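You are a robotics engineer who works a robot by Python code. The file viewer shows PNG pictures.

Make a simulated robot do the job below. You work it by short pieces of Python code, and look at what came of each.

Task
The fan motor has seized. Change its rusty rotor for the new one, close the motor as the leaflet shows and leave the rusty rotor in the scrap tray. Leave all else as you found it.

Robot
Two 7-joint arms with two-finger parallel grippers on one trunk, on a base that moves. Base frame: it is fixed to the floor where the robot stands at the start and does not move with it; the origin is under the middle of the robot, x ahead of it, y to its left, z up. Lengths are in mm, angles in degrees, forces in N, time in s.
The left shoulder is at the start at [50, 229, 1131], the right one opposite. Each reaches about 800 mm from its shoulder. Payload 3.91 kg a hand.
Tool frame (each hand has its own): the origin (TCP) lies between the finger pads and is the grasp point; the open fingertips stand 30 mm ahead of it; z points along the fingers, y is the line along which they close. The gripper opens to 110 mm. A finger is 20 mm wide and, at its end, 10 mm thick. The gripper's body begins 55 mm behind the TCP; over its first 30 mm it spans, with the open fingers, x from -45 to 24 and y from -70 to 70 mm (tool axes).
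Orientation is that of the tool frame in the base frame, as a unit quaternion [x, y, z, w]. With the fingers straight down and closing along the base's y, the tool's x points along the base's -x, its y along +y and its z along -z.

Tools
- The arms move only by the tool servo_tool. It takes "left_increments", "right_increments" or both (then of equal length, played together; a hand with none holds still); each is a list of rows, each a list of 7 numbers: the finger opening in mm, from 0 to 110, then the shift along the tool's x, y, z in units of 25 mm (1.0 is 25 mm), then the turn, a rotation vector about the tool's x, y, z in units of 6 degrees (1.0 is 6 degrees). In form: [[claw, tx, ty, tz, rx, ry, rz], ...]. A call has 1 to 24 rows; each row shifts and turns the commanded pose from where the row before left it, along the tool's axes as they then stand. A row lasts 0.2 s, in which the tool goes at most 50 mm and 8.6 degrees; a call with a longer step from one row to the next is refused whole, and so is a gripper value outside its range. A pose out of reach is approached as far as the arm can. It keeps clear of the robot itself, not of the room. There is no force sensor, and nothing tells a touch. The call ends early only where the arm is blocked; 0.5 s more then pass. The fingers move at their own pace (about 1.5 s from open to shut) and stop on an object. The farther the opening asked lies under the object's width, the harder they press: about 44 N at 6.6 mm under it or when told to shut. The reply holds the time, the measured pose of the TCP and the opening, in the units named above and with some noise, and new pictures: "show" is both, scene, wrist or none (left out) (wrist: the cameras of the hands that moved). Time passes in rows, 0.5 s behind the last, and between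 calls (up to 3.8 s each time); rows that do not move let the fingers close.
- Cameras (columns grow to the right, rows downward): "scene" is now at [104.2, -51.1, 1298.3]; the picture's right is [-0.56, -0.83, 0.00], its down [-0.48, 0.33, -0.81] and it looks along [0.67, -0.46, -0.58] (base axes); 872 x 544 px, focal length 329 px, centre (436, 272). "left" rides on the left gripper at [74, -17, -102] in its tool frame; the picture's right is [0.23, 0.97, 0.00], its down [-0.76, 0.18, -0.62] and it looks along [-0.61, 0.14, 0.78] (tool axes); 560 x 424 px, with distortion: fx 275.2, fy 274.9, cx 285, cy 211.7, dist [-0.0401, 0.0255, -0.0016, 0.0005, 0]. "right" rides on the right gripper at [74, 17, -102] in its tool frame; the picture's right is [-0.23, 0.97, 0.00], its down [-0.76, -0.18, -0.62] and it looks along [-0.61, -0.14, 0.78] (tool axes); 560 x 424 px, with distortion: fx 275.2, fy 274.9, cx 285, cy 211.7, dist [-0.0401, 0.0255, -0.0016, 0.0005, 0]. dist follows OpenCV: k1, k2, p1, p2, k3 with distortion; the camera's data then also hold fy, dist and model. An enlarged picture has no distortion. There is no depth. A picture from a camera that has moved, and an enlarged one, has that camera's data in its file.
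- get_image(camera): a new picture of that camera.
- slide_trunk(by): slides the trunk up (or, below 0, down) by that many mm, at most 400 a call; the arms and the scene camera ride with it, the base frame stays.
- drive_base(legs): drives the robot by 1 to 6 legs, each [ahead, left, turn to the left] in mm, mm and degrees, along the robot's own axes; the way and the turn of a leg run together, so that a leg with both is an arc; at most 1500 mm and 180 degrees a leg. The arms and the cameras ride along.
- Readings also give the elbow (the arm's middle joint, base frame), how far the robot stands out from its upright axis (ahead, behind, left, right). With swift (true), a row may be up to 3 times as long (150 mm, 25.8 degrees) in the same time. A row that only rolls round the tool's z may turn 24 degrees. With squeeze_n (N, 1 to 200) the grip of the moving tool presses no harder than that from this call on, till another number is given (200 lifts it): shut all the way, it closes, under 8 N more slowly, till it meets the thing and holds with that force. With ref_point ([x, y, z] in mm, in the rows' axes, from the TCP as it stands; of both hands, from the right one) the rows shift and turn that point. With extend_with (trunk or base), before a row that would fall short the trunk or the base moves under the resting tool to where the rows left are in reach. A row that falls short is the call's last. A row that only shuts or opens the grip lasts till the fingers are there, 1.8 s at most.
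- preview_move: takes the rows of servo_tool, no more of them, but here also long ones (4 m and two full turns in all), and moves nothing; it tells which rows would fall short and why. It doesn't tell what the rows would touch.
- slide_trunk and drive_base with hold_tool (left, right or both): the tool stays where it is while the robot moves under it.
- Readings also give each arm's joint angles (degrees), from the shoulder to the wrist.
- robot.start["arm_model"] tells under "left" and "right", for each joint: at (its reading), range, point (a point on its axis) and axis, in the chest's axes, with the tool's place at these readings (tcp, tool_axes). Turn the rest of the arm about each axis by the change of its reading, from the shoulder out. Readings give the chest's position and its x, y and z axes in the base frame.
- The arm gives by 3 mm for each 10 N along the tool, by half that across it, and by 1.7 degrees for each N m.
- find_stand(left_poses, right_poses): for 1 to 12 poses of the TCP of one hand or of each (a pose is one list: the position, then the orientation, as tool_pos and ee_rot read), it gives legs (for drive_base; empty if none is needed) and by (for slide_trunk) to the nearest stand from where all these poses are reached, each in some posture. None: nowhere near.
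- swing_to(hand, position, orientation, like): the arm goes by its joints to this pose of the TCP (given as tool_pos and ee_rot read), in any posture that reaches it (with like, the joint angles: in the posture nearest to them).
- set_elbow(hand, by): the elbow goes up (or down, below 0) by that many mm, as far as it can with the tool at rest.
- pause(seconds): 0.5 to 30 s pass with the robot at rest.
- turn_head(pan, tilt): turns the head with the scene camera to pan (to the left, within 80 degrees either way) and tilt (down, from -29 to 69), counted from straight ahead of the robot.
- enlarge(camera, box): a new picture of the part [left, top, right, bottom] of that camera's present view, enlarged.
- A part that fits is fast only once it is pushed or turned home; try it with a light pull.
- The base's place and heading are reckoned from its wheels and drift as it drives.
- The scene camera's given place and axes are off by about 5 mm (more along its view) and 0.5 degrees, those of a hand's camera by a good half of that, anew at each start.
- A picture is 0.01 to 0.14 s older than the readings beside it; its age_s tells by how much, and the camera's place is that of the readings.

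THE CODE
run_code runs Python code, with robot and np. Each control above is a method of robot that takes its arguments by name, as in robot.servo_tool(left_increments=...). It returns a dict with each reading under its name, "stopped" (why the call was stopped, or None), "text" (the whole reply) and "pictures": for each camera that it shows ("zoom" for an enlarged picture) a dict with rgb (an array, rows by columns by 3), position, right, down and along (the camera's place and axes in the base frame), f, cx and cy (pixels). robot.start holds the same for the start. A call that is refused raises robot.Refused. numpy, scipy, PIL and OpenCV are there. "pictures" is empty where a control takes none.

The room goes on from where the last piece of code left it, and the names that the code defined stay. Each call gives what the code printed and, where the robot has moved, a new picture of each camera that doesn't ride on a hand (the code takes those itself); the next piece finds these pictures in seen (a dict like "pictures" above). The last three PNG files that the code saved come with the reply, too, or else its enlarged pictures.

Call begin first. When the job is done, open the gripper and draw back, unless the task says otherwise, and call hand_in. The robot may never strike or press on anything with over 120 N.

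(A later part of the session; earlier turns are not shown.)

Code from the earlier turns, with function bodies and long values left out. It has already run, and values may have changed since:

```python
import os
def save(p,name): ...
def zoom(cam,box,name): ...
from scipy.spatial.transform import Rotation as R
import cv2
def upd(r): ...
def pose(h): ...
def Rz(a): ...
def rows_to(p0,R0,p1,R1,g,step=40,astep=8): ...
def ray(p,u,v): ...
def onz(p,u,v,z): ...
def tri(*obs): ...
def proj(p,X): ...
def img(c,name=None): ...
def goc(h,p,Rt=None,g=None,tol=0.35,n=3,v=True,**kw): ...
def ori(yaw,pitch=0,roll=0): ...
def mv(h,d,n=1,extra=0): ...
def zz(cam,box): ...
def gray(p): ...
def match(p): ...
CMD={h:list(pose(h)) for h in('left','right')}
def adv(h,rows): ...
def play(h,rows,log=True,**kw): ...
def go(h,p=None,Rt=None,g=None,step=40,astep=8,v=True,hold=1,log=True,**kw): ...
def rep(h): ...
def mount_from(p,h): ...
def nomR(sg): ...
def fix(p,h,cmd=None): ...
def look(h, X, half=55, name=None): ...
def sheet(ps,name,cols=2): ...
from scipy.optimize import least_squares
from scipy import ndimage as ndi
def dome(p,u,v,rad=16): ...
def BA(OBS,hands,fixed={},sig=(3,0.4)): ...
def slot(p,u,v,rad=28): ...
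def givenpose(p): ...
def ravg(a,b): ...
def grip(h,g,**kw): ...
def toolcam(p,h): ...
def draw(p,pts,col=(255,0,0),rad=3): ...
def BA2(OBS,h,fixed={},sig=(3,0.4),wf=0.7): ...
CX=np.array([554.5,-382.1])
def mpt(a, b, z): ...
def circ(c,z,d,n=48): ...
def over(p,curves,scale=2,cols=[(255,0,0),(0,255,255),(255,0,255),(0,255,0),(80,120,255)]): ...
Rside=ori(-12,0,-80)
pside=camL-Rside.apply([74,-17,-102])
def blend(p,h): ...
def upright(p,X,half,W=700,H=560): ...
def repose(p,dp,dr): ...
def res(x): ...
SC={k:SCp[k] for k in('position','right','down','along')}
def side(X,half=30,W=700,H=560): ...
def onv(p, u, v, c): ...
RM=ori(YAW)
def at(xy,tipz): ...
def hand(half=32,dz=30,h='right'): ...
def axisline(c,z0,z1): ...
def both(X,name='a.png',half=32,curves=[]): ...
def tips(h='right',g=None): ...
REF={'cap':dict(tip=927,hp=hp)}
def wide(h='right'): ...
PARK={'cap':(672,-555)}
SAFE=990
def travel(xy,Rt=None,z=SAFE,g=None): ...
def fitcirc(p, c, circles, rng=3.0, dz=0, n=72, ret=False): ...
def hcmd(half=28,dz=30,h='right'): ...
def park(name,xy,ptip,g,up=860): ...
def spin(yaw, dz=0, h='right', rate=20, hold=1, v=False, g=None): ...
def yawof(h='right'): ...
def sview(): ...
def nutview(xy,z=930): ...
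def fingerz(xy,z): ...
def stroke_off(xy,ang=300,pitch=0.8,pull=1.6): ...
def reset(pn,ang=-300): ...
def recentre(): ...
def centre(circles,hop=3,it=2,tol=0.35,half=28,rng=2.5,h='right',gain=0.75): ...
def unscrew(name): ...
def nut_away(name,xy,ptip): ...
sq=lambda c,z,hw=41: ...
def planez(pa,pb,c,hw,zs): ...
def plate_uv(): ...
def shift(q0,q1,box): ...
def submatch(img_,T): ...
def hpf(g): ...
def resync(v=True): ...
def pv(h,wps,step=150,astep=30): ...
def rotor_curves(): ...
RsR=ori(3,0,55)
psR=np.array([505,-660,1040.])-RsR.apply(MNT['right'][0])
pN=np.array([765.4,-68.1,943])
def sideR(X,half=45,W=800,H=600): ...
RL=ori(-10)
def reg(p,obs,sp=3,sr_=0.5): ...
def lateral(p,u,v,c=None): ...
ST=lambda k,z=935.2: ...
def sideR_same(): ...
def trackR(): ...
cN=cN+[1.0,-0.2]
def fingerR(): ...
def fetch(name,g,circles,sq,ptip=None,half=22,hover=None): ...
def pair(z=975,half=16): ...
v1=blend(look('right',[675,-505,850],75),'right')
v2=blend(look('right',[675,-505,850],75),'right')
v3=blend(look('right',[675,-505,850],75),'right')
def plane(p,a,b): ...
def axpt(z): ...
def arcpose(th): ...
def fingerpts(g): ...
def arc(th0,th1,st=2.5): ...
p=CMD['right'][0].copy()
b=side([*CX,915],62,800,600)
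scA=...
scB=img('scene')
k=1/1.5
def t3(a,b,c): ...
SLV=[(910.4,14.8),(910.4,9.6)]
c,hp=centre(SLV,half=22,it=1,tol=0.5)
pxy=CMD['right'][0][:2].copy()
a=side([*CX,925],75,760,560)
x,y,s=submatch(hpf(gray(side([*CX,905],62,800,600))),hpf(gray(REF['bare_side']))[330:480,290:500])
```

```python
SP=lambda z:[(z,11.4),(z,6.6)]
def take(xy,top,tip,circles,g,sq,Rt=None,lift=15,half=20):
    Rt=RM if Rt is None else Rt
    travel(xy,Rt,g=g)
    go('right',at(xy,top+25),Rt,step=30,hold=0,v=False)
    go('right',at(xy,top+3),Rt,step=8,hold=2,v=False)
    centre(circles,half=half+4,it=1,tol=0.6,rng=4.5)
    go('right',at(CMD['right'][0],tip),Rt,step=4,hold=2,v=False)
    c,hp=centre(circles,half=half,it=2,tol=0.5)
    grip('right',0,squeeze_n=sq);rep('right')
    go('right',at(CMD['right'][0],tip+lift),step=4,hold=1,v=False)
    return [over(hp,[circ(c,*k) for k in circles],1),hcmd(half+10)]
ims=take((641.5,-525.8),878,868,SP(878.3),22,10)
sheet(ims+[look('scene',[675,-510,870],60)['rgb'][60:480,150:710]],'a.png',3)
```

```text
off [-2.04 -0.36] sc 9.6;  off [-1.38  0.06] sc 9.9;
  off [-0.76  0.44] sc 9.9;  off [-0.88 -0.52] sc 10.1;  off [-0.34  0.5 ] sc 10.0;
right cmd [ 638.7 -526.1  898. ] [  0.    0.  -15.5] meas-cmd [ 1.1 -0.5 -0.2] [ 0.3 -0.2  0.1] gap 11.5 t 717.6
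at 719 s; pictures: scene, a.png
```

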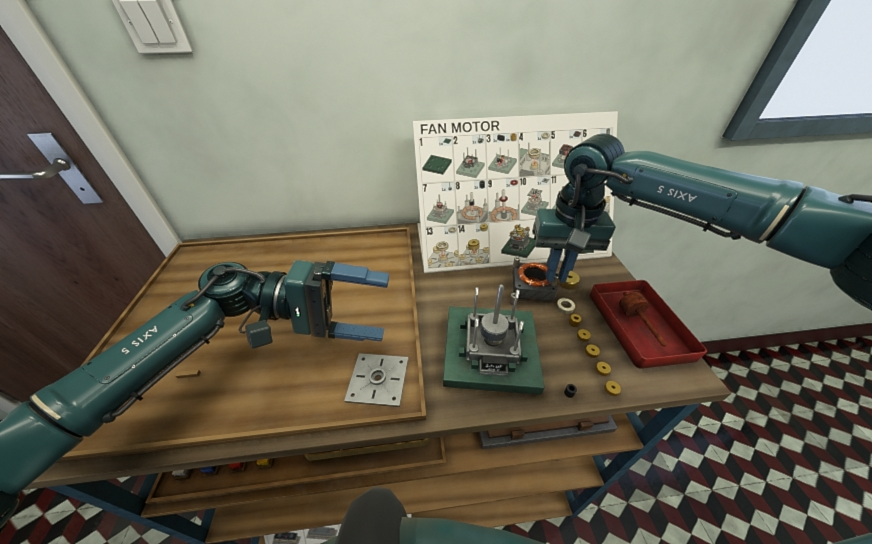

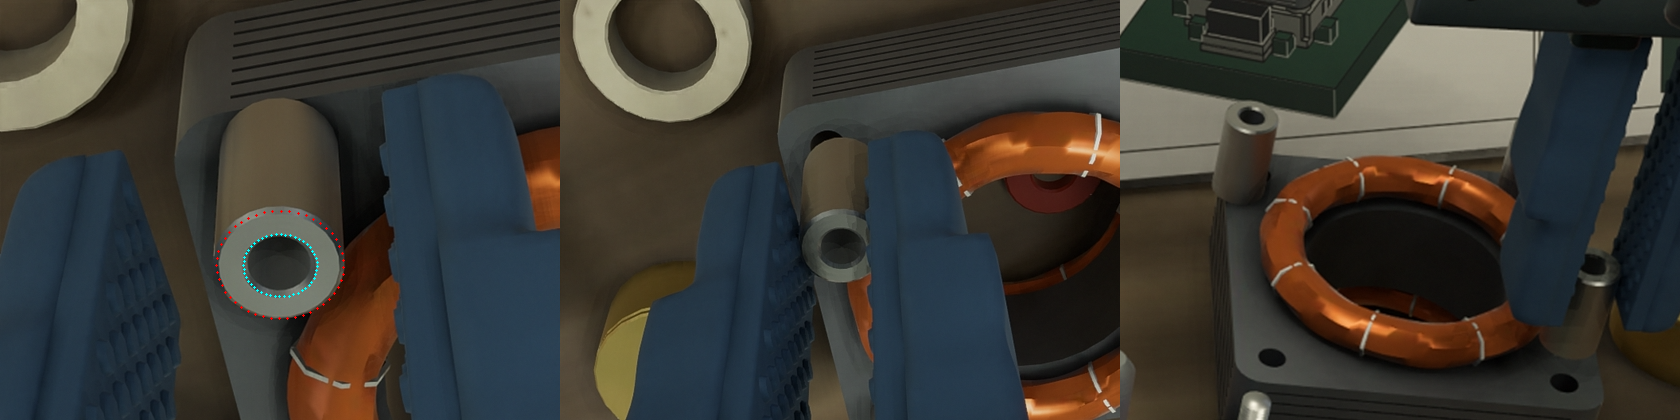

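```python
REF['sp1']={};park('sp1',tuple(mpt(-38,-118,0)[:2]),833.4,22,up=865);os.replace('a.png','b.png')
ims=take((700,-546.5),878,868,SP(878.3),22,10)
sheet(ims+[look('scene',[675,-510,870],60)['rgb'][60:480,150:710]],'a.png',3)
```

```text
right cmd [ 486.3 -485.7  863.4] [  0.    0.  -15.5] meas-cmd [1.1 0.7 0.5] [ 0.3 -0.3  0.2] gap 11.4 t 724.1
  off [-0.36 -0.72] sc 10.4;  off [-0.48 -0.54] sc 10.6;
  off [-1.  -0.1] sc 10.4;  off [-1.18  0.08] sc 10.5;  off [-0.28 -0.4 ] sc 10.8;
right cmd [ 698.1 -547.1  898. ] [  0.    0.  -15.5] meas-cmd [1.1 1.4 0.2] [ 0.2 -0.   0.1] gap 11.1 t 737.5
at 739 s; pictures: scene, b.png, a.png
```

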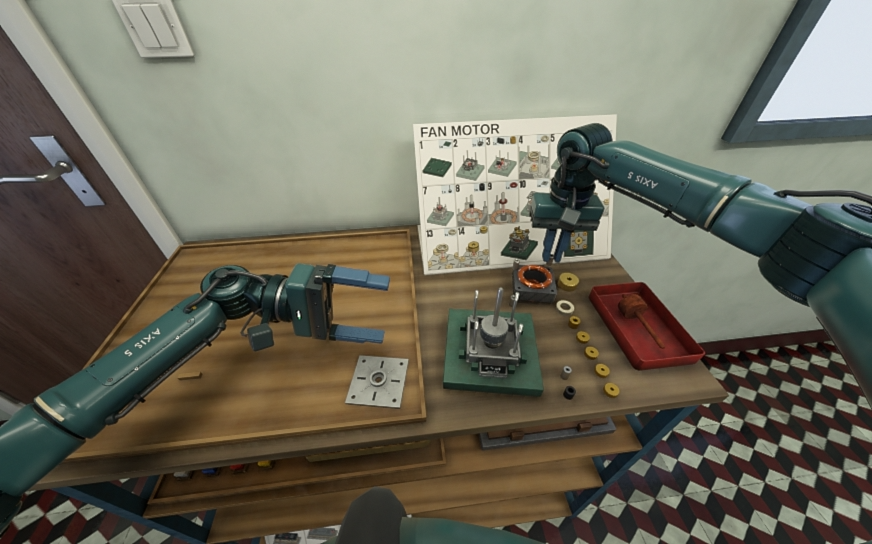

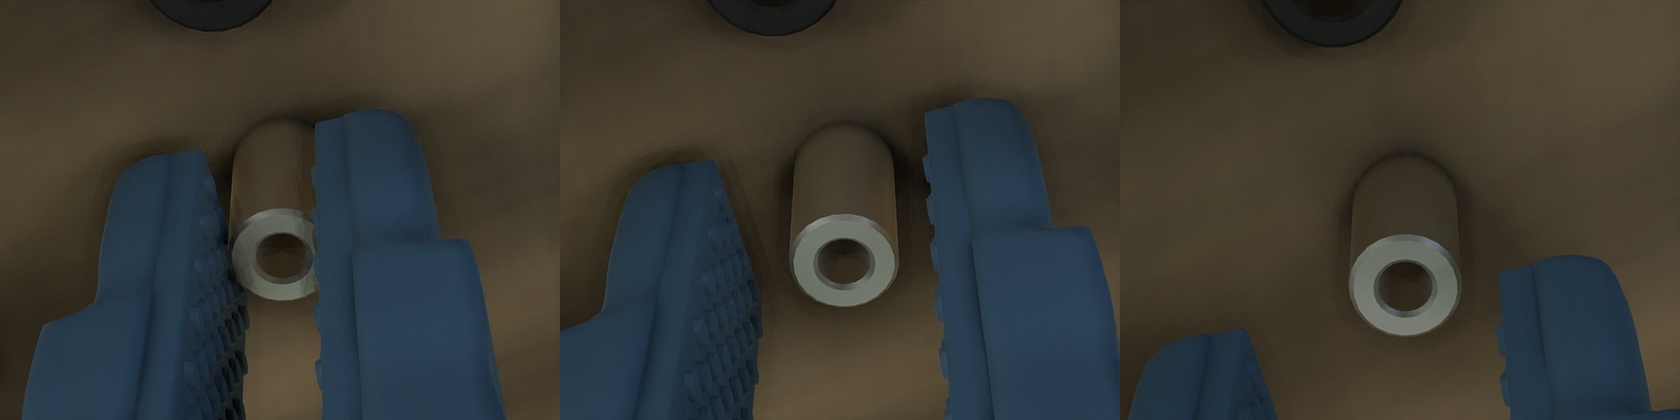

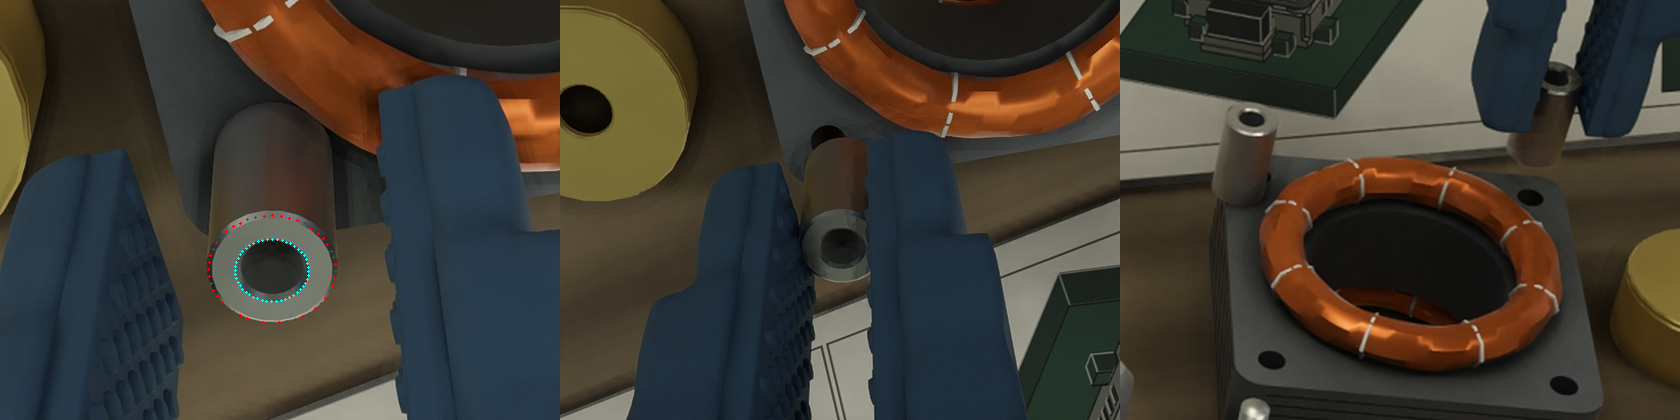

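```python
REF['sp2']={};park('sp2',tuple(mpt(-6,-118,0)[:2]),834.2,22,up=865);os.replace('a.png','b.png')
ims=take((714.5,-483.5),878,868,SP(878.3),22,10)
sheet(ims+[look('scene',[675,-510,870],60)['rgb'][60:480,150:710]],'a.png',3)
```

```text
right cmd [ 517.2 -494.2  864.2] [  0.    0.  -15.5] meas-cmd [1.4 3.1 0.1] [ 0.2 -0.   0.1] gap 11.1 t 744.4
  off [ 0.9  -0.12] sc 9.8;  off [-0.48 -0.42] sc 9.6;
  off [-1.   -0.52] sc 9.8;  off [-0.58 -0.28] sc 10.8;  off [ 0.14 -0.64] sc 10.2;
right cmd [ 714.  -484.2  898. ] [  0.    0.  -15.5] meas-cmd [1.6 2.  0.6] [ 0.3 -0.2  0.1] gap 11.5 t 758.0
at 759 s; pictures: scene, b.png, a.png
```

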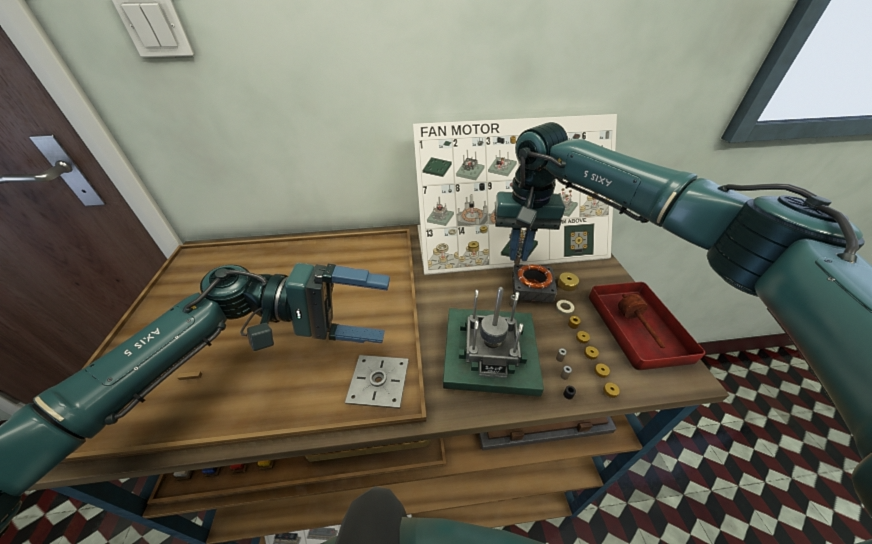

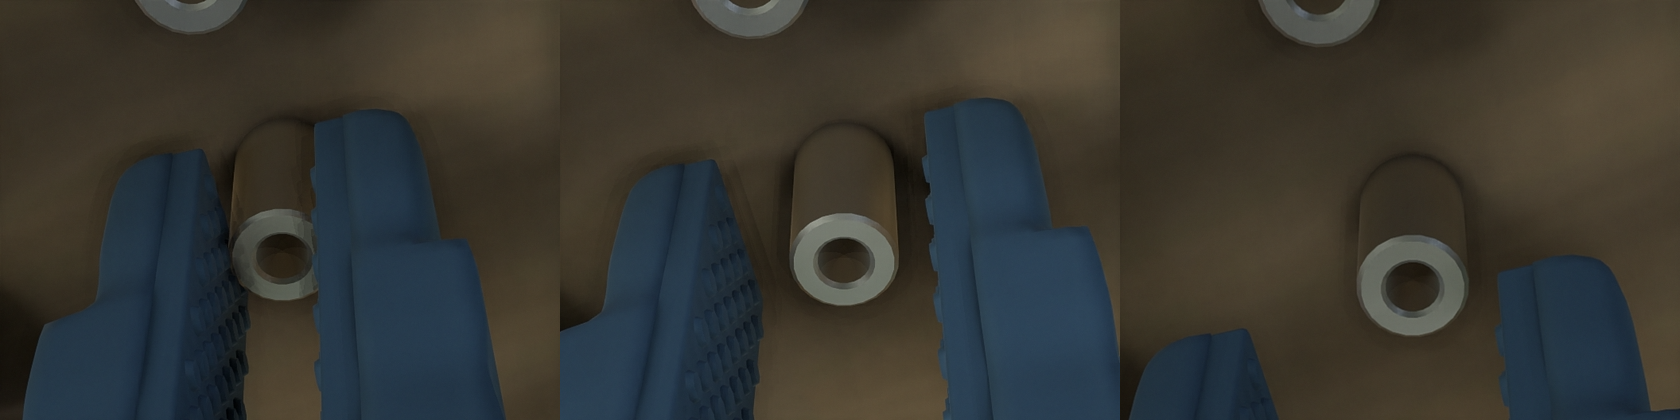

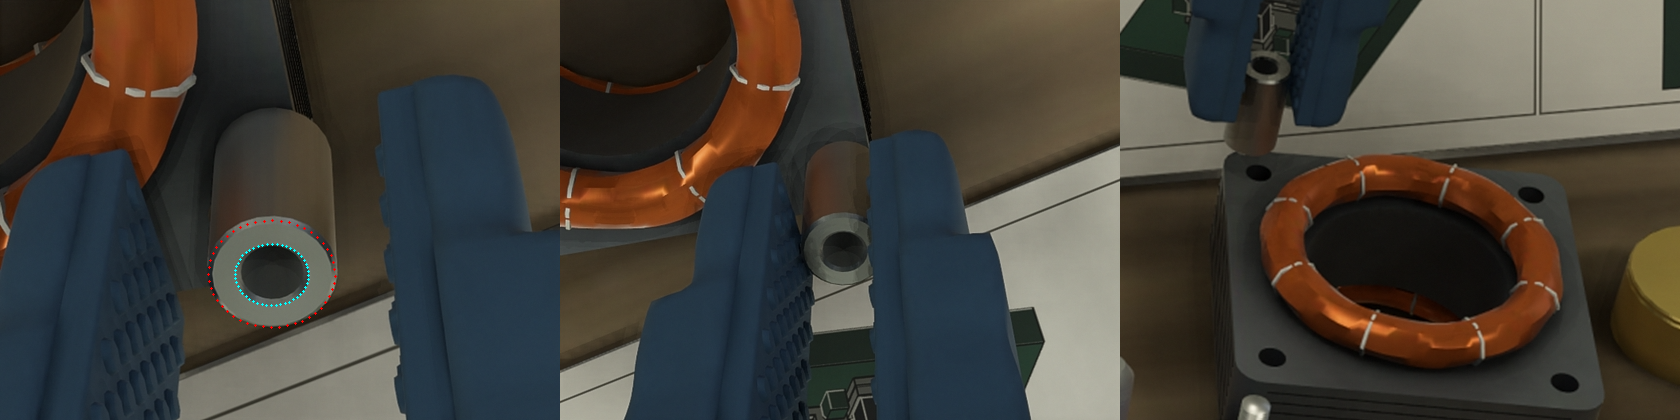

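```python
REF['sp3']={};park('sp3',tuple(mpt(26,-120,0)[:2]),834.8,22,up=865);os.replace('a.png','b.png')
go('right',at(PARK['sp3'],1000),RM,step=25,hold=0,v=False)
go('right',[560,-560,1060],ori(-10,0,20),g=110,hold=0,v=False)
go('right',psR+[0,0,50],RsR,hold=0,v=False);go('right',psR,RsR,step=20,hold=1)
go('left',pside+[-20,30,90],Rside,step=25,hold=0,v=False)
go('left',[520,0,1080],ori(-5,0,-20),hold=0,v=False)
go('left',[540,-200,1080],ori(-5),g=26,step=30,hold=0,v=False)
go('left',[*cN,1040],RL,step=25,hold=0,v=False)
go('left',[*cN,1010],RL,step=10,hold=2)
h1=hcmd(34,45,'left')
c=fitcirc(h1,cN,[(893.3,41)],rng=4);print(c-cN)
sheet([over(h1,[axisline(cN,893.3,972.6),tips('left')],1.4),sideR([*CX,945],60)],'a.png')
```

```text
right cmd [ 547.5 -504.7  864.8] [  0.    0.  -15.5] meas-cmd [2.2 2.  0.6] [ 0.2 -0.3  0.1] gap 11.5 t 764.4
right cmd [ 579.4 -580.9  963.3] [55.  0.  3.] meas-cmd [1.9 1.  2.2] [ 0.3 -0.1  0. ] gap 109.6 t 772.0
left cmd [ 554.4 -382.5 1010. ] [  0.   0. -10.] meas-cmd [-1.6 -0.4 -1.4] [ 0.2 -0.   0.1] gap 26.7 t 781.1
[ 1.4  -0.64]
at 781 s; pictures: scene, b.png, a.png
```

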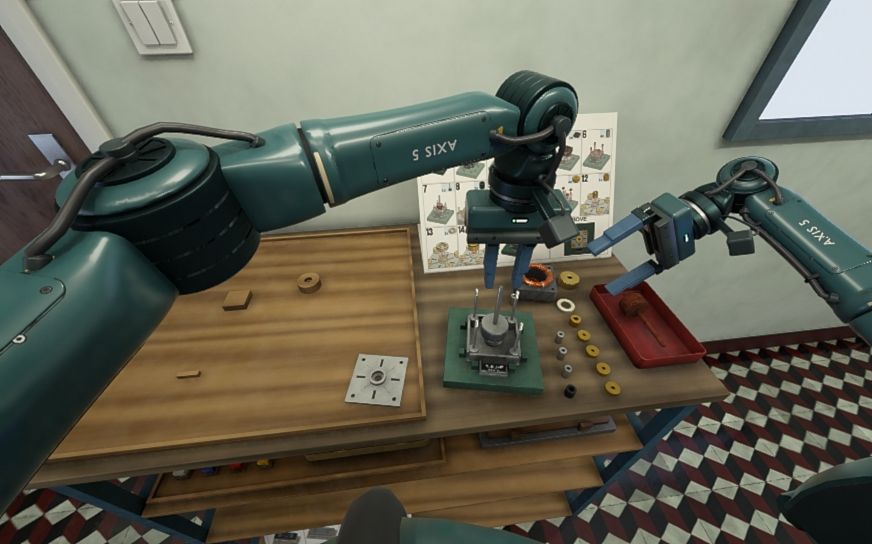

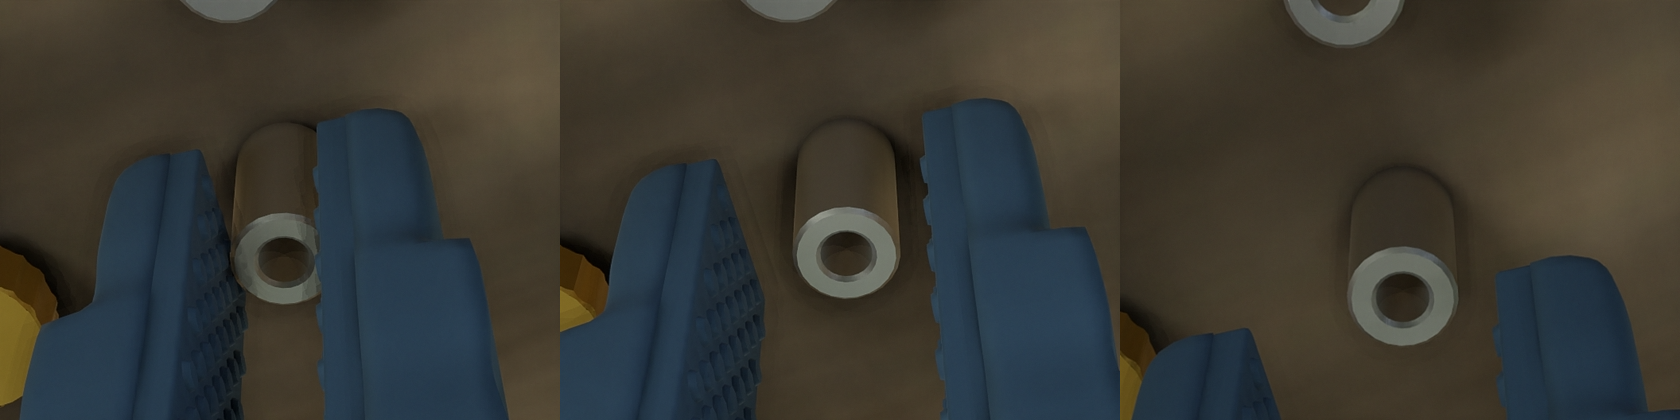

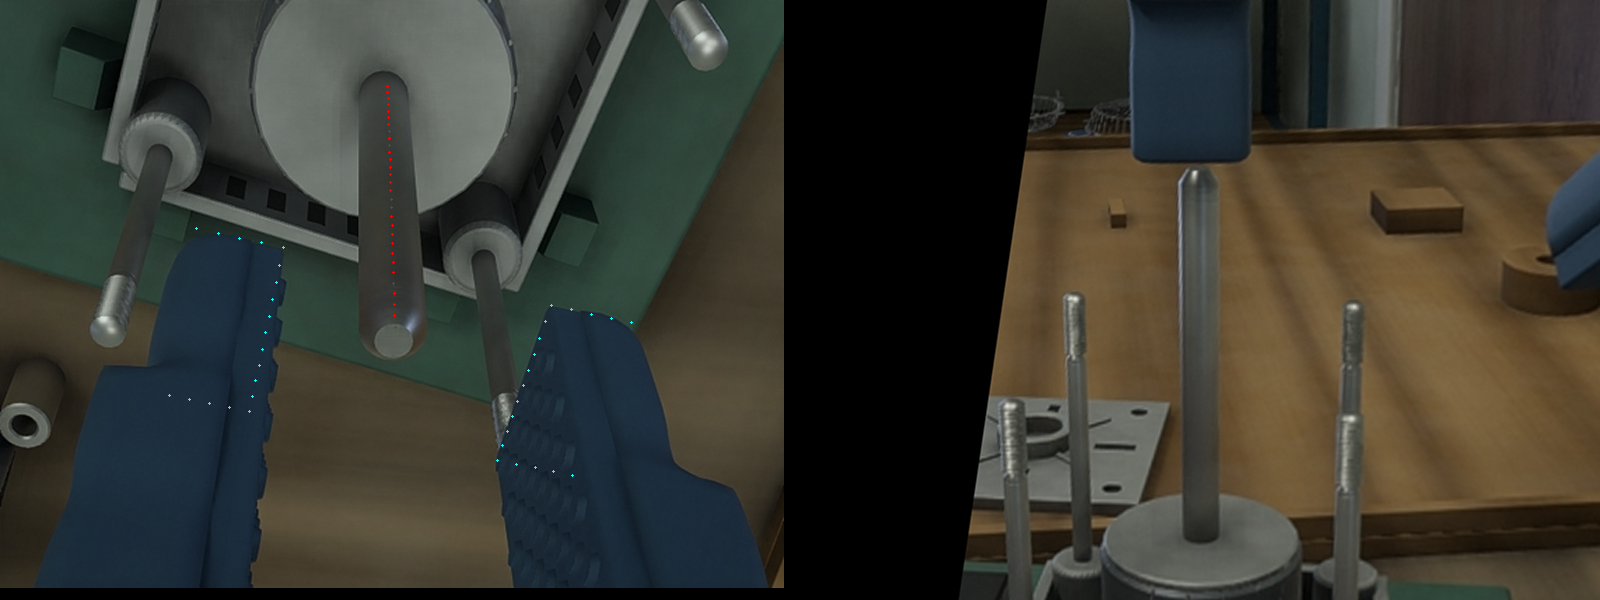

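```python
cG=cN+[0.3,-0.4]
go('left',[*cG,965],RL,step=8,hold=2)
grip('left',0,squeeze_n=35);rep('left')
go('left',[*cG,992],RL,step=3,hold=2)
sheet([sideR([*CX,900],60),look('scene',[*CX,890],60)],'a.png')
```

```text
left cmd [ 554.6 -382.9  965. ] [  0.   0. -10.] meas-cmd [ 0.6  0.2 -0.8] [ 0.2 -0.   0.1] gap 26.7 t 782.8
left cmd [ 554.6 -382.9  965. ] [  0.   0. -10.] meas-cmd [ 0.6  0.4 -0.8] [ 0.1 -0.  -0.2] gap 7.3 t 783.8
left cmd [ 554.6 -382.9  992. ] [  0.   0. -10.] meas-cmd [ 1.4 -1.7  0.6] [ 0.1 -0.  -0.2] gap 7.0 t 786.3
at 786 s; pictures: scene, a.png
```

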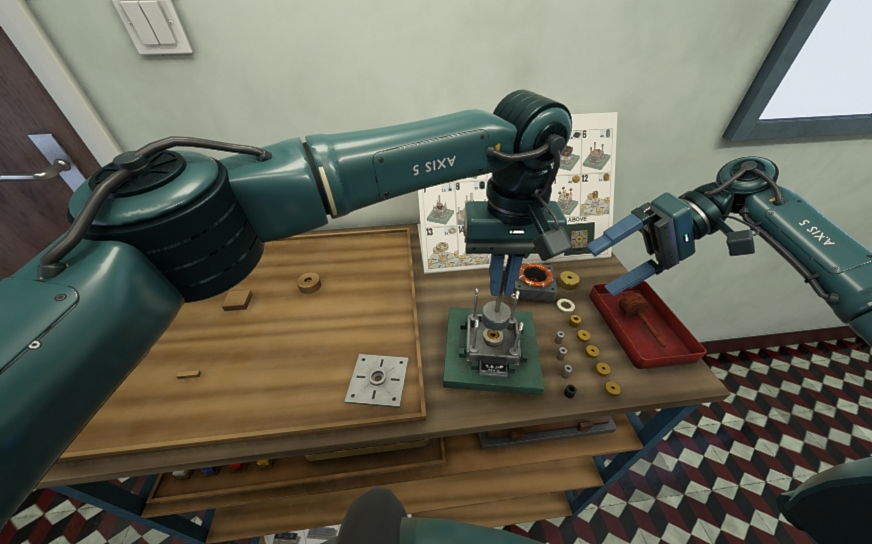

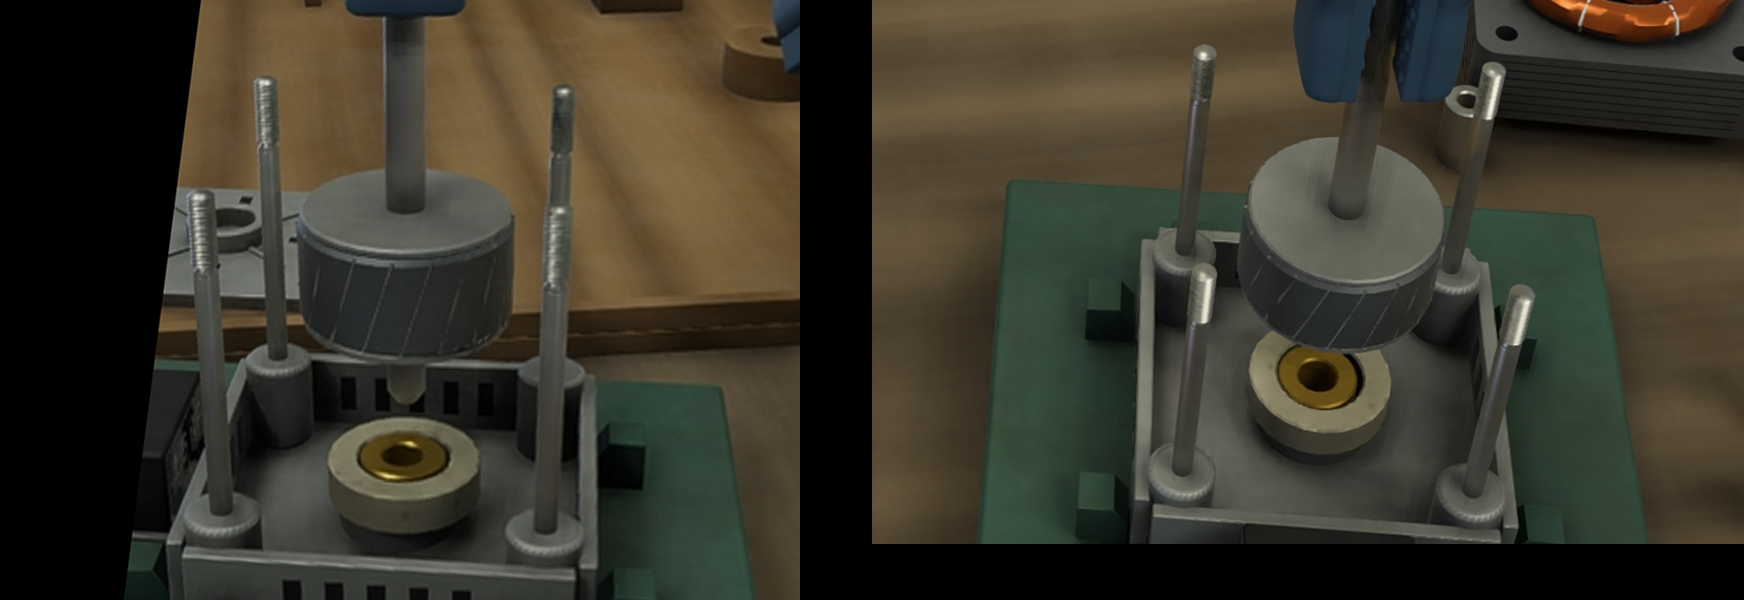

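```python
go('left',[*cG,1070],RL,step=8,hold=0,v=False)
go('left',[680,-180,1065],ori(-5),step=20,hold=0,v=False)
go('left',[pN[0],pN[1],1020],ori(0),step=20,hold=0,v=False)
go('left',[pN[0],pN[1],967],ori(0),step=8,hold=2)
h1=hcmd(42,85,'left');c=fitcirc(h1,pN,[(894,41)],rng=3);print(c-pN[:2])
sheet([over(h1,[circ(c,894,41),circ(pN,846,44)],1.3),look('scene',[pN[0],pN[1],862],36),sideR([pN[0],pN[1],862],36,700,540)],'a.png',2)
```

```text
left cmd [765.4 -68.1 967. ] [0. 0. 0.] meas-cmd [-0.7  0.7  0.1] [ 0.1  0.  -0.1] gap 7.0 t 795.8
[-0.18 -0.12]
at 796 s; pictures: scene, a.png
```

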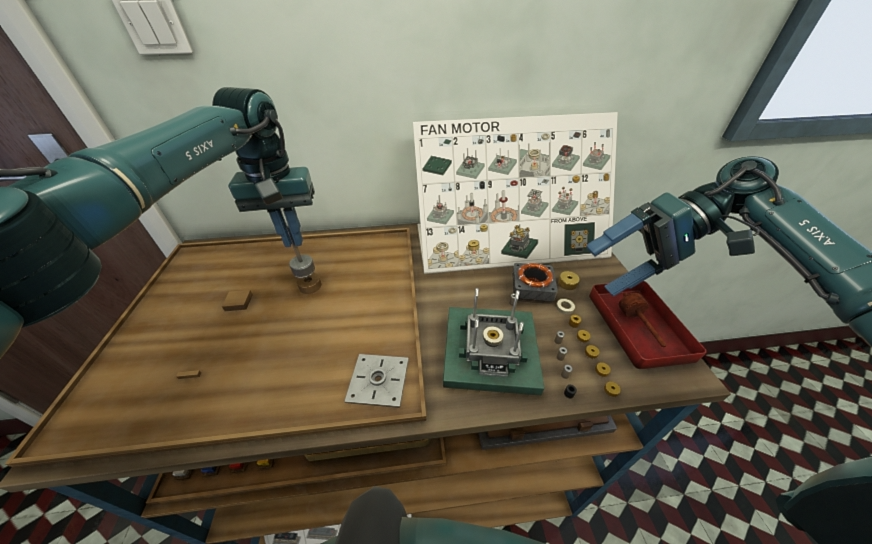

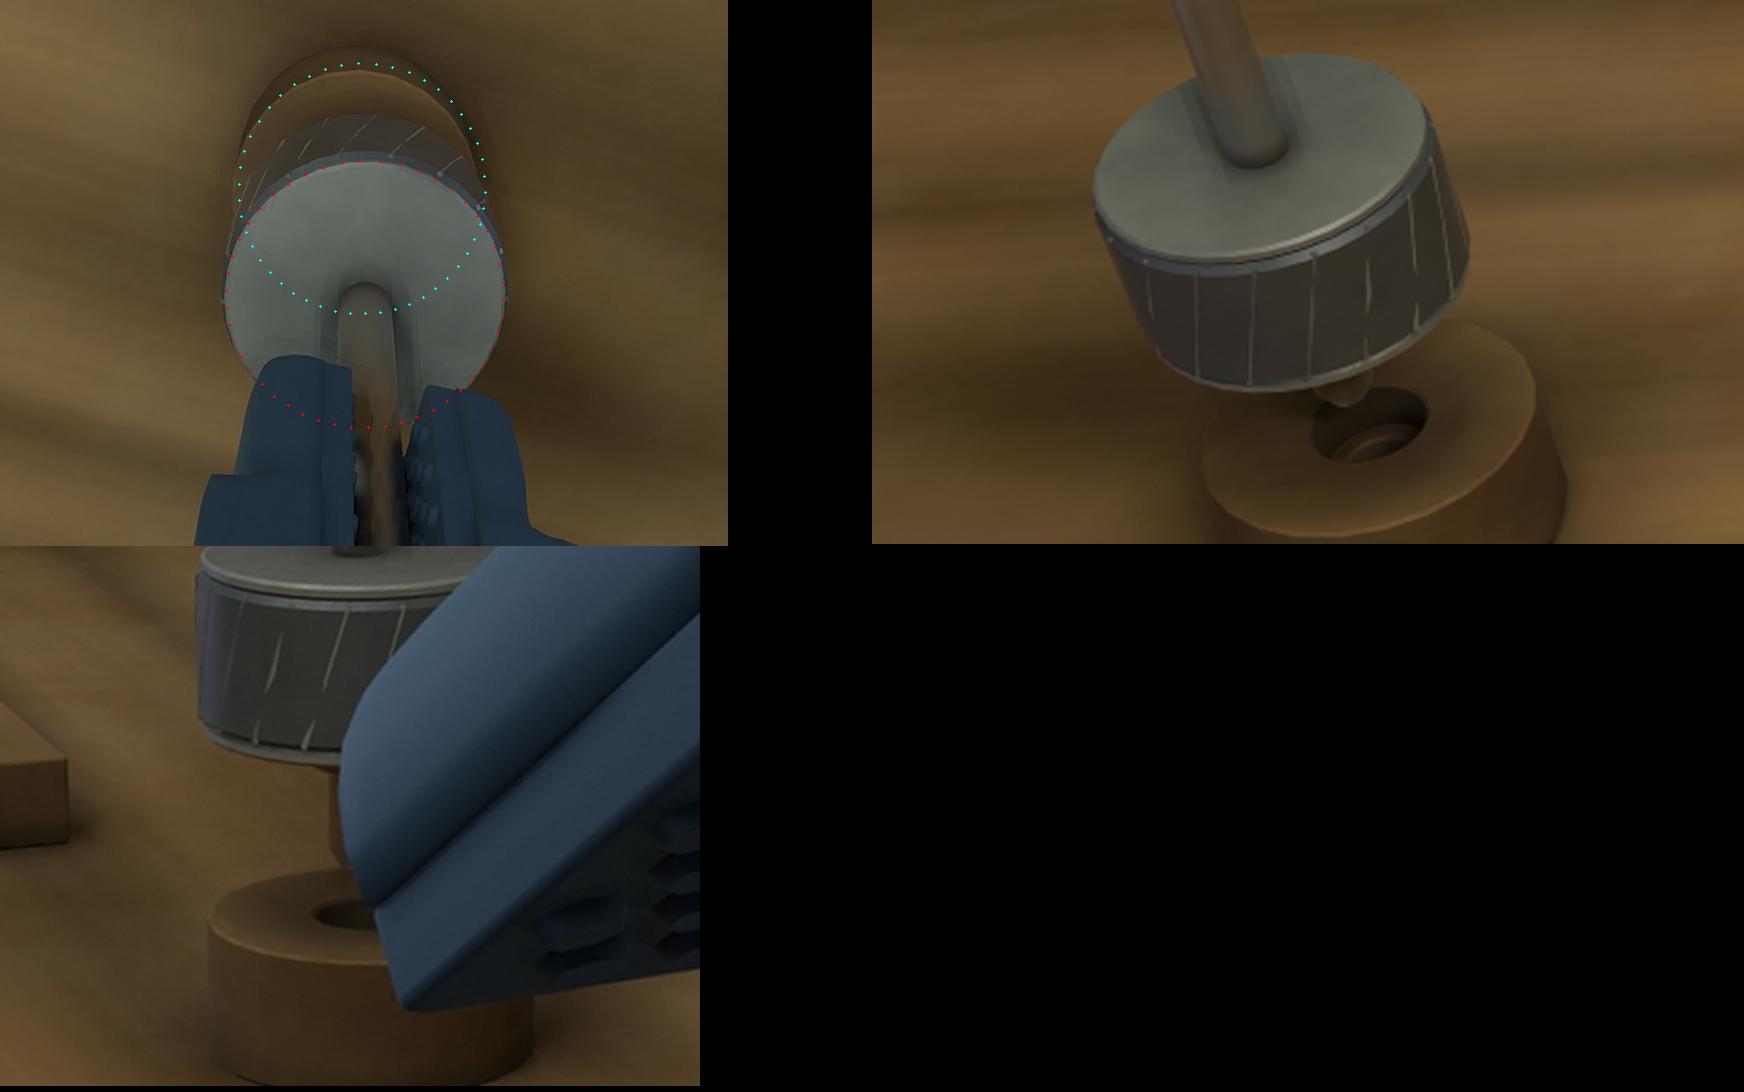

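```python
sc=look('scene',[pN[0],pN[1],862],36)
for n,uv in(('hole',(1370-872,424)),('holder top',(1369-872,428)),('tip',(1343-872,392)),('disc',(1260-872,156)),('shaft',(1207-872,5))):
    print(n,lateral(sc,*uv,pN[:2]))
for z in(844,846,848): print(z,fitcirc(h1,pN,[(z,43.6)],rng=3,ret=True))
```

```text
hole (array([ 0.30744313, -0.95156646]), 0.6700732759935133, np.float64(833.312566408636))
holder top (array([ 0.30744313, -0.95156646]), 0.37505332985723516, np.float64(832.6859148373319))
tip (array([ 0.30744313, -0.95156646]), -1.2156486726662037, np.float64(840.156965812502))
disc (array([ 0.30744313, -0.95156646]), -1.0256785638905743, np.float64(882.2550091557355))
shaft (array([ 0.30744313, -0.95156646]), -0.900444587590201, np.float64(907.3640444946309))
844 (array([766.84, -68.88]), np.float64(5.417872642743013))
846 (array([766.42, -69.12]), np.float64(5.666423184998057))
848 (array([766.  , -69.18]), np.float64(5.600560989365602))
at 796 s; pictures: 1219_zoom.png
```

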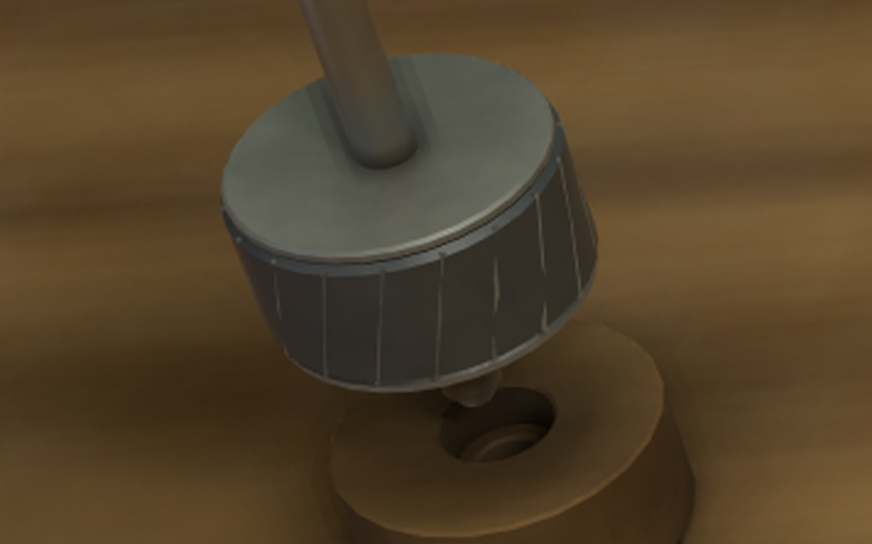

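```python
pH=pN[:2]+[1.2,-1.2]
q0=look('scene',[pN[0],pN[1],872],45)
go('left',[*pH,963],ori(0),step=4,hold=2,v=False)
def lower(h,xy,zs,probe,minfrac=0.4,step=2):
    zprev=CMD[h][0][2];f0=probe()
    for z in zs:
        go(h,[xy[0],xy[1],z],step=step,hold=1,v=False);f1=probe();d=f0-f1
        print('  z',z,'sank',round(d,1),'of',round(zprev-z,1),np.round(pose(h)[0]-CMD[h][0],1))
        if d<minfrac*(zprev-z): return False
        f0=f1;zprev=z
    return True
class Track:
    def __init__(s,get,box,scale): s.get=get;s.box=box;s.scale=scale;q=get();x0,y0,x1,y1=box;s.T=hpf(gray(q))[y0:y1,x0:x1]
    def __call__(s):
        s.q=s.get();x,y,sc_=submatch(hpf(gray(s.q)),s.T);return -(y-s.box[1])/s.scale
tr=Track(lambda:zz('scene',[285,245,335,295]),(330,150,480,330),544/50*329/700*0.75)
save(dict(rgb=tr.get()['rgb']),'b.png')
print(lower('left',pH,(959,955,951,947,943,940.5),tr))
save(look('scene',[pN[0],pN[1],872],45),'a.png')
```

```text
z 959 sank 4.5 of 4.0 [ 0.  -0.3 -0.4]
  z 955 sank 3.9 of 4 [ 1.2 -0.2  0.3]
  z 951 sank 3.4 of 4 [ 0.1 -1.2  1. ]
  z 947 sank 6.5 of 4 [ 0.2 -0.   0.3]
  z 943 sank 4.2 of 4 [ 1.3 -0.  -1. ]
  z 940.5 sank 0.8 of 2.5 [-0.8 -0.5  2.5]
False
at 801 s; pictures: scene, b.png, a.png
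```

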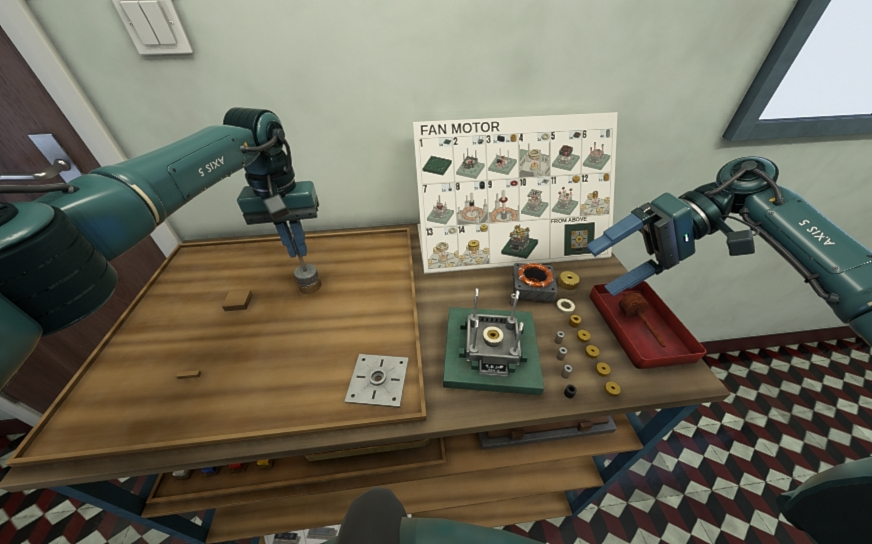

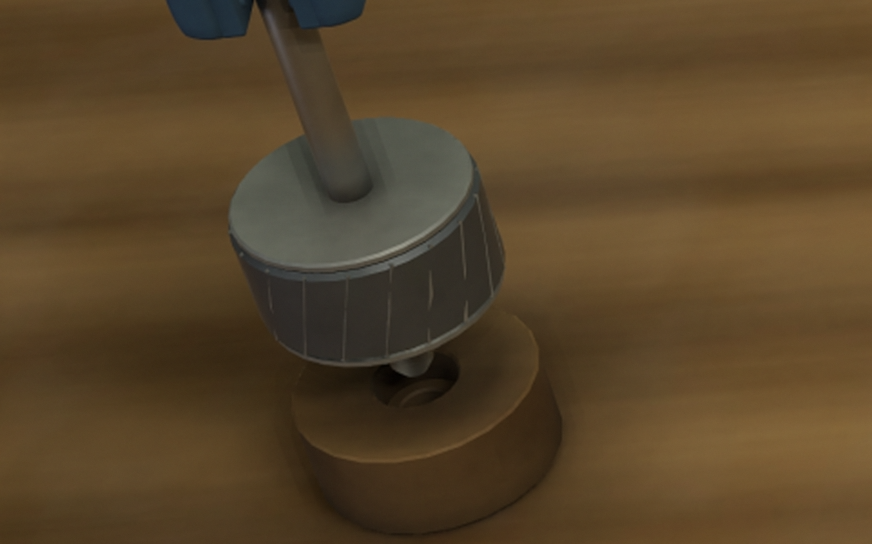

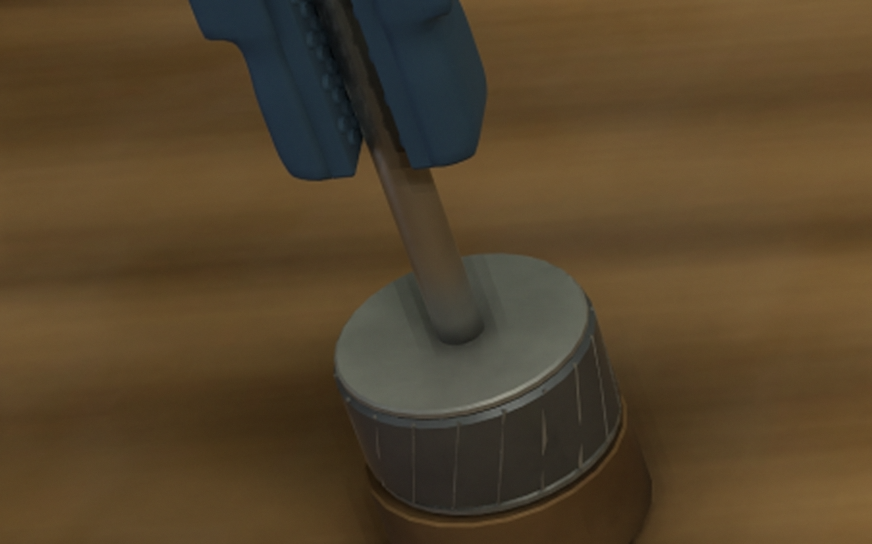

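```python
go('left',[*pH,942.5],hold=1,v=False);grip('left',26)
go('left',[*pH,1010],ori(0),step=10,hold=1,v=False)
c0=look('scene',[pN[0],pN[1],900],70)
go('left',[620,-30,1080],ori(0),g=110,step=30,hold=0,v=False)
go('left',[520,0,1080],ori(-5,0,-20),hold=0,v=False)
go('left',pside+[-20,30,90],Rside,hold=0,v=False)
go('left',pside,Rside,step=25,hold=2)
go('right',psR+[0,0,50],RsR,hold=0,v=False)
go('right',[560,-560,1060],ori(-10,0,20),g=92,hold=0,v=False)
go('right',at((680,-512),960),RM,step=25,hold=0,v=False)
go('right',at((680,-512),885),RM,step=15,hold=2)
hp=look('right',[680,-512,855],55)
s1=side([*CX,900],55,900,675)
sheet([over(hp,[tips()],1.6),s1],'a.png');save(c0,'b.png')
```

```text
left cmd [ 587.1 -190.8  933.5] [-80.   0. -12.] meas-cmd [ 0.6  2.1 -0.4] [-0.1  0.2  0.1] gap 109.9 t 810.4
right cmd [ 680. -512.  915.] [  0.    0.  -15.5] meas-cmd [2.5 0.7 2.7] [-0.  -0.1  0.2] gap 92.1 t 815.8
at 816 s; pictures: scene, a.png, b.png
```

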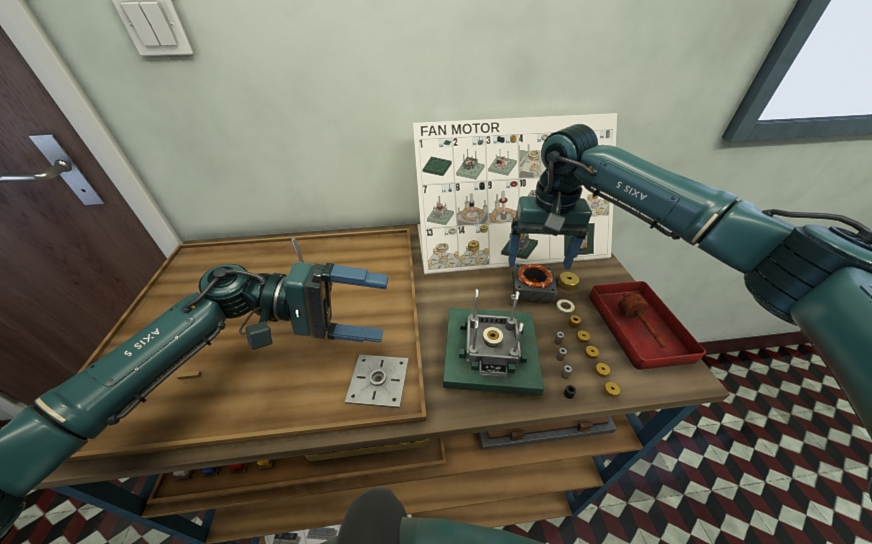

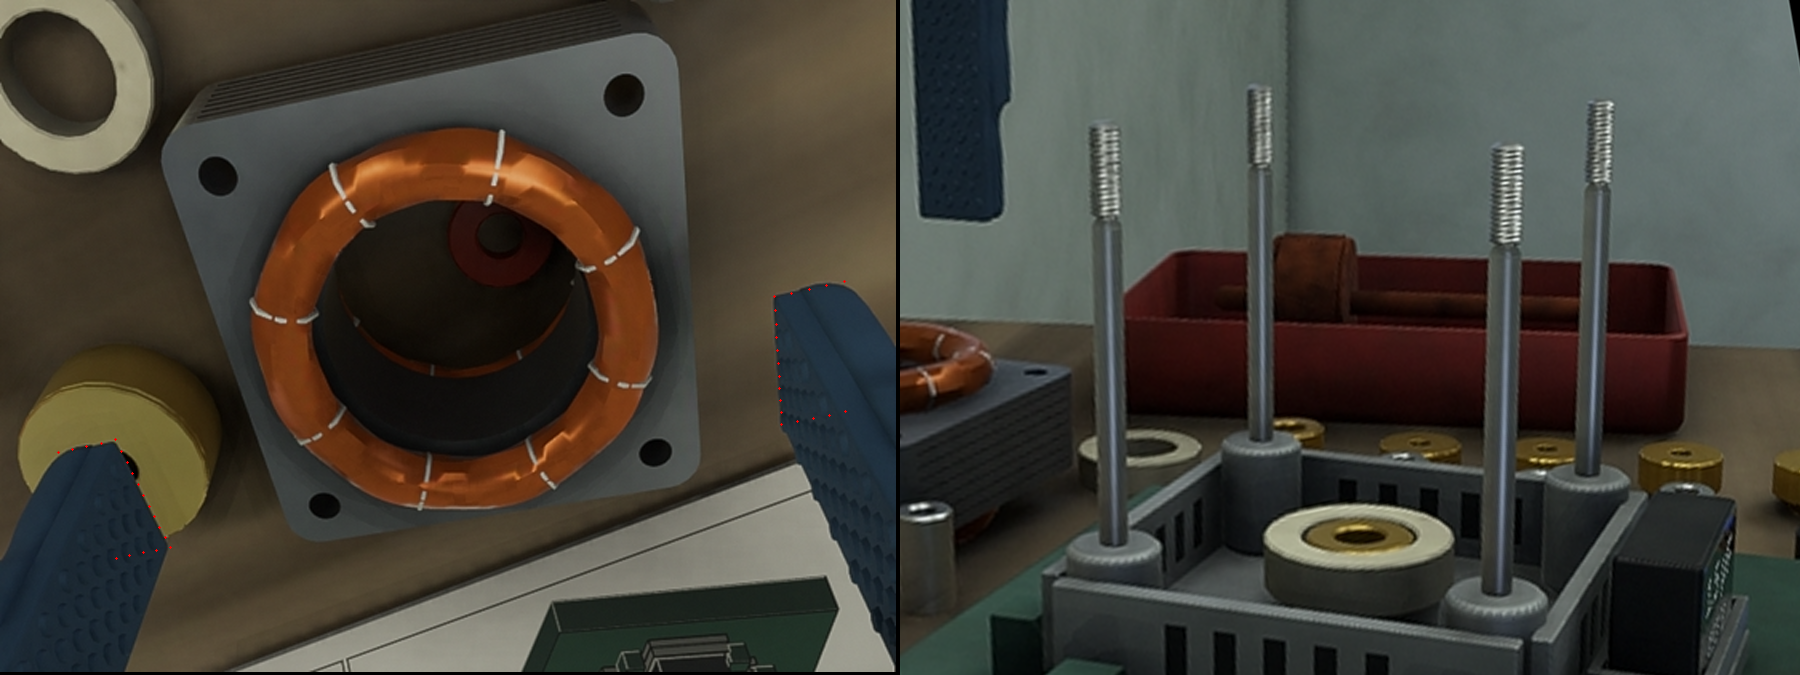

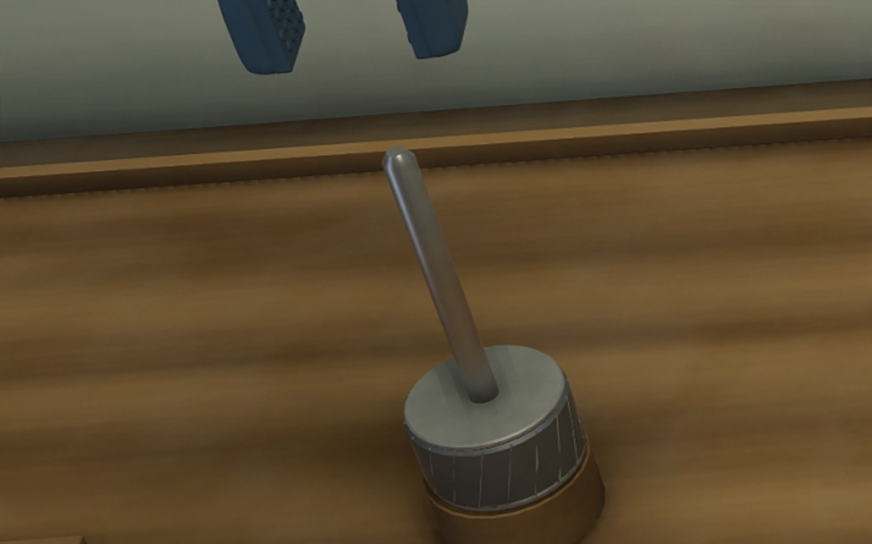

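```python
s1r=reg(s1,[(ST('BL',935.8),(205,121)),(ST('BR',935.8),(359,85)),(ST('FL',935.8),(607,143)),(ST('FR',935.8),(701,99))],sp=5,sr_=0.1)
SC['position']=SC['position']+s1r['position']-s1['position']
REF['bare_side']=side([*CX,900],55,900,675)
def resync2(v=True,box=(130,430,760,660)):
    x0,y0,x1,y1=box
    for it in range(2):
        a=side([*CX,900],55,900,675)
        x,y,s=submatch(hpf(gray(a)),hpf(gray(REF['bare_side']))[y0:y1,x0:x1])
        d=np.array([x-x0,y-y0])*55/337.5
        if v: print('resync2',np.round(d,2),round(s,2))
        if s<0.6 or np.abs(d).max()>8: print('no match');break
        SC['position']=SC['position']-d[0]*a['right']-d[1]*a['down']
        if np.abs(d).max()<0.3: break
SQ={'FL':(-31.1,31.1),'FR':(-31.1,-31.1),'BL':(31.1,31.1),'BR':(31.1,-31.1)}
def fitsq(p,obs,x0,tilt=False,zfix=None):
    def model(x):
        Rr=Rz(x[3])*R.from_euler('xy',x[4:6] if tilt else [0,0],degrees=True)
        return np.array([np.array([x[0],x[1],x[2] if zfix is None else zfix])+Rr.apply([*SQ[k],0]) for k in obs])
    s=least_squares(lambda x:np.concatenate([(proj(p,model(x))-np.array(list(obs.values()))).ravel(),1e-3*(x-x0)]),np.array(x0,float))
    print('  sq',np.round(s.x,2),'rms',np.round(np.sqrt((s.fun[:-6]**2).mean()),2));return s.x
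def darkblob(p,u,v,rad=20):
    g=cv2.GaussianBlur(gray(p),(0,0),0.7);u=int(round(u));v=int(round(v));w=g[max(v-rad,0):v+rad+1,max(u-rad,0):u+rad+1]
    th=(np.percentile(w,5)+np.percentile(w,70))/2;lab,n=ndi.label(w<th);m=ndi.binary_fill_holes(lab==lab[v-max(v-rad,0),u-max(u-rad,0)]);y,x=ndi.center_of_mass(m)
    return max(u-rad,0)+x,max(v-rad,0)+y
ob={k:darkblob(hp,u/1.6,v/1.6) for k,(u,v) in dict(FL=(624,95),FR=(218,176),BL=(655,452),BR=(324,506)).items()};print(ob)
xs=fitsq(hp,ob,[680,-512,854,-15,0,0]);fitsq(hp,ob,[680,-512,854,-15,0,0],tilt=True)
cap=fitcirc(hp,(683,-588),[(839,36)],rng=8);print('cap',cap,Rz(-xs[3]).apply([*(cap-xs[:2]),0]))
```

```text
reg [ 1.98  2.15 -0.73  0.05  0.18  0.15] rms 1.29
{'FL': (np.float64(389.66156787762907), np.float64(59.135755258126196)), 'FR': (np.float64(135.7636761487965), np.float64(109.64113785557987)), 'BL': (np.float64(409.1955719557196), np.float64(282.35055350553506)), 'BR': (np.float64(202.52208835341366), np.float64(315.62248995983936))}
  sq [ 679.88 -510.51  852.07  -18.13    0.      0.  ] rms 0.07
  sq [ 6.7991e+02 -5.1053e+02  8.5200e+02 -1.8130e+01 -1.0000e-02 -1.3000e-01] rms 0.03
cap [ 679.26 -587.6 ] [ 23.39854357 -73.45207975   0.        ]
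at 816 s; pictures: 1257_zoom.png
```

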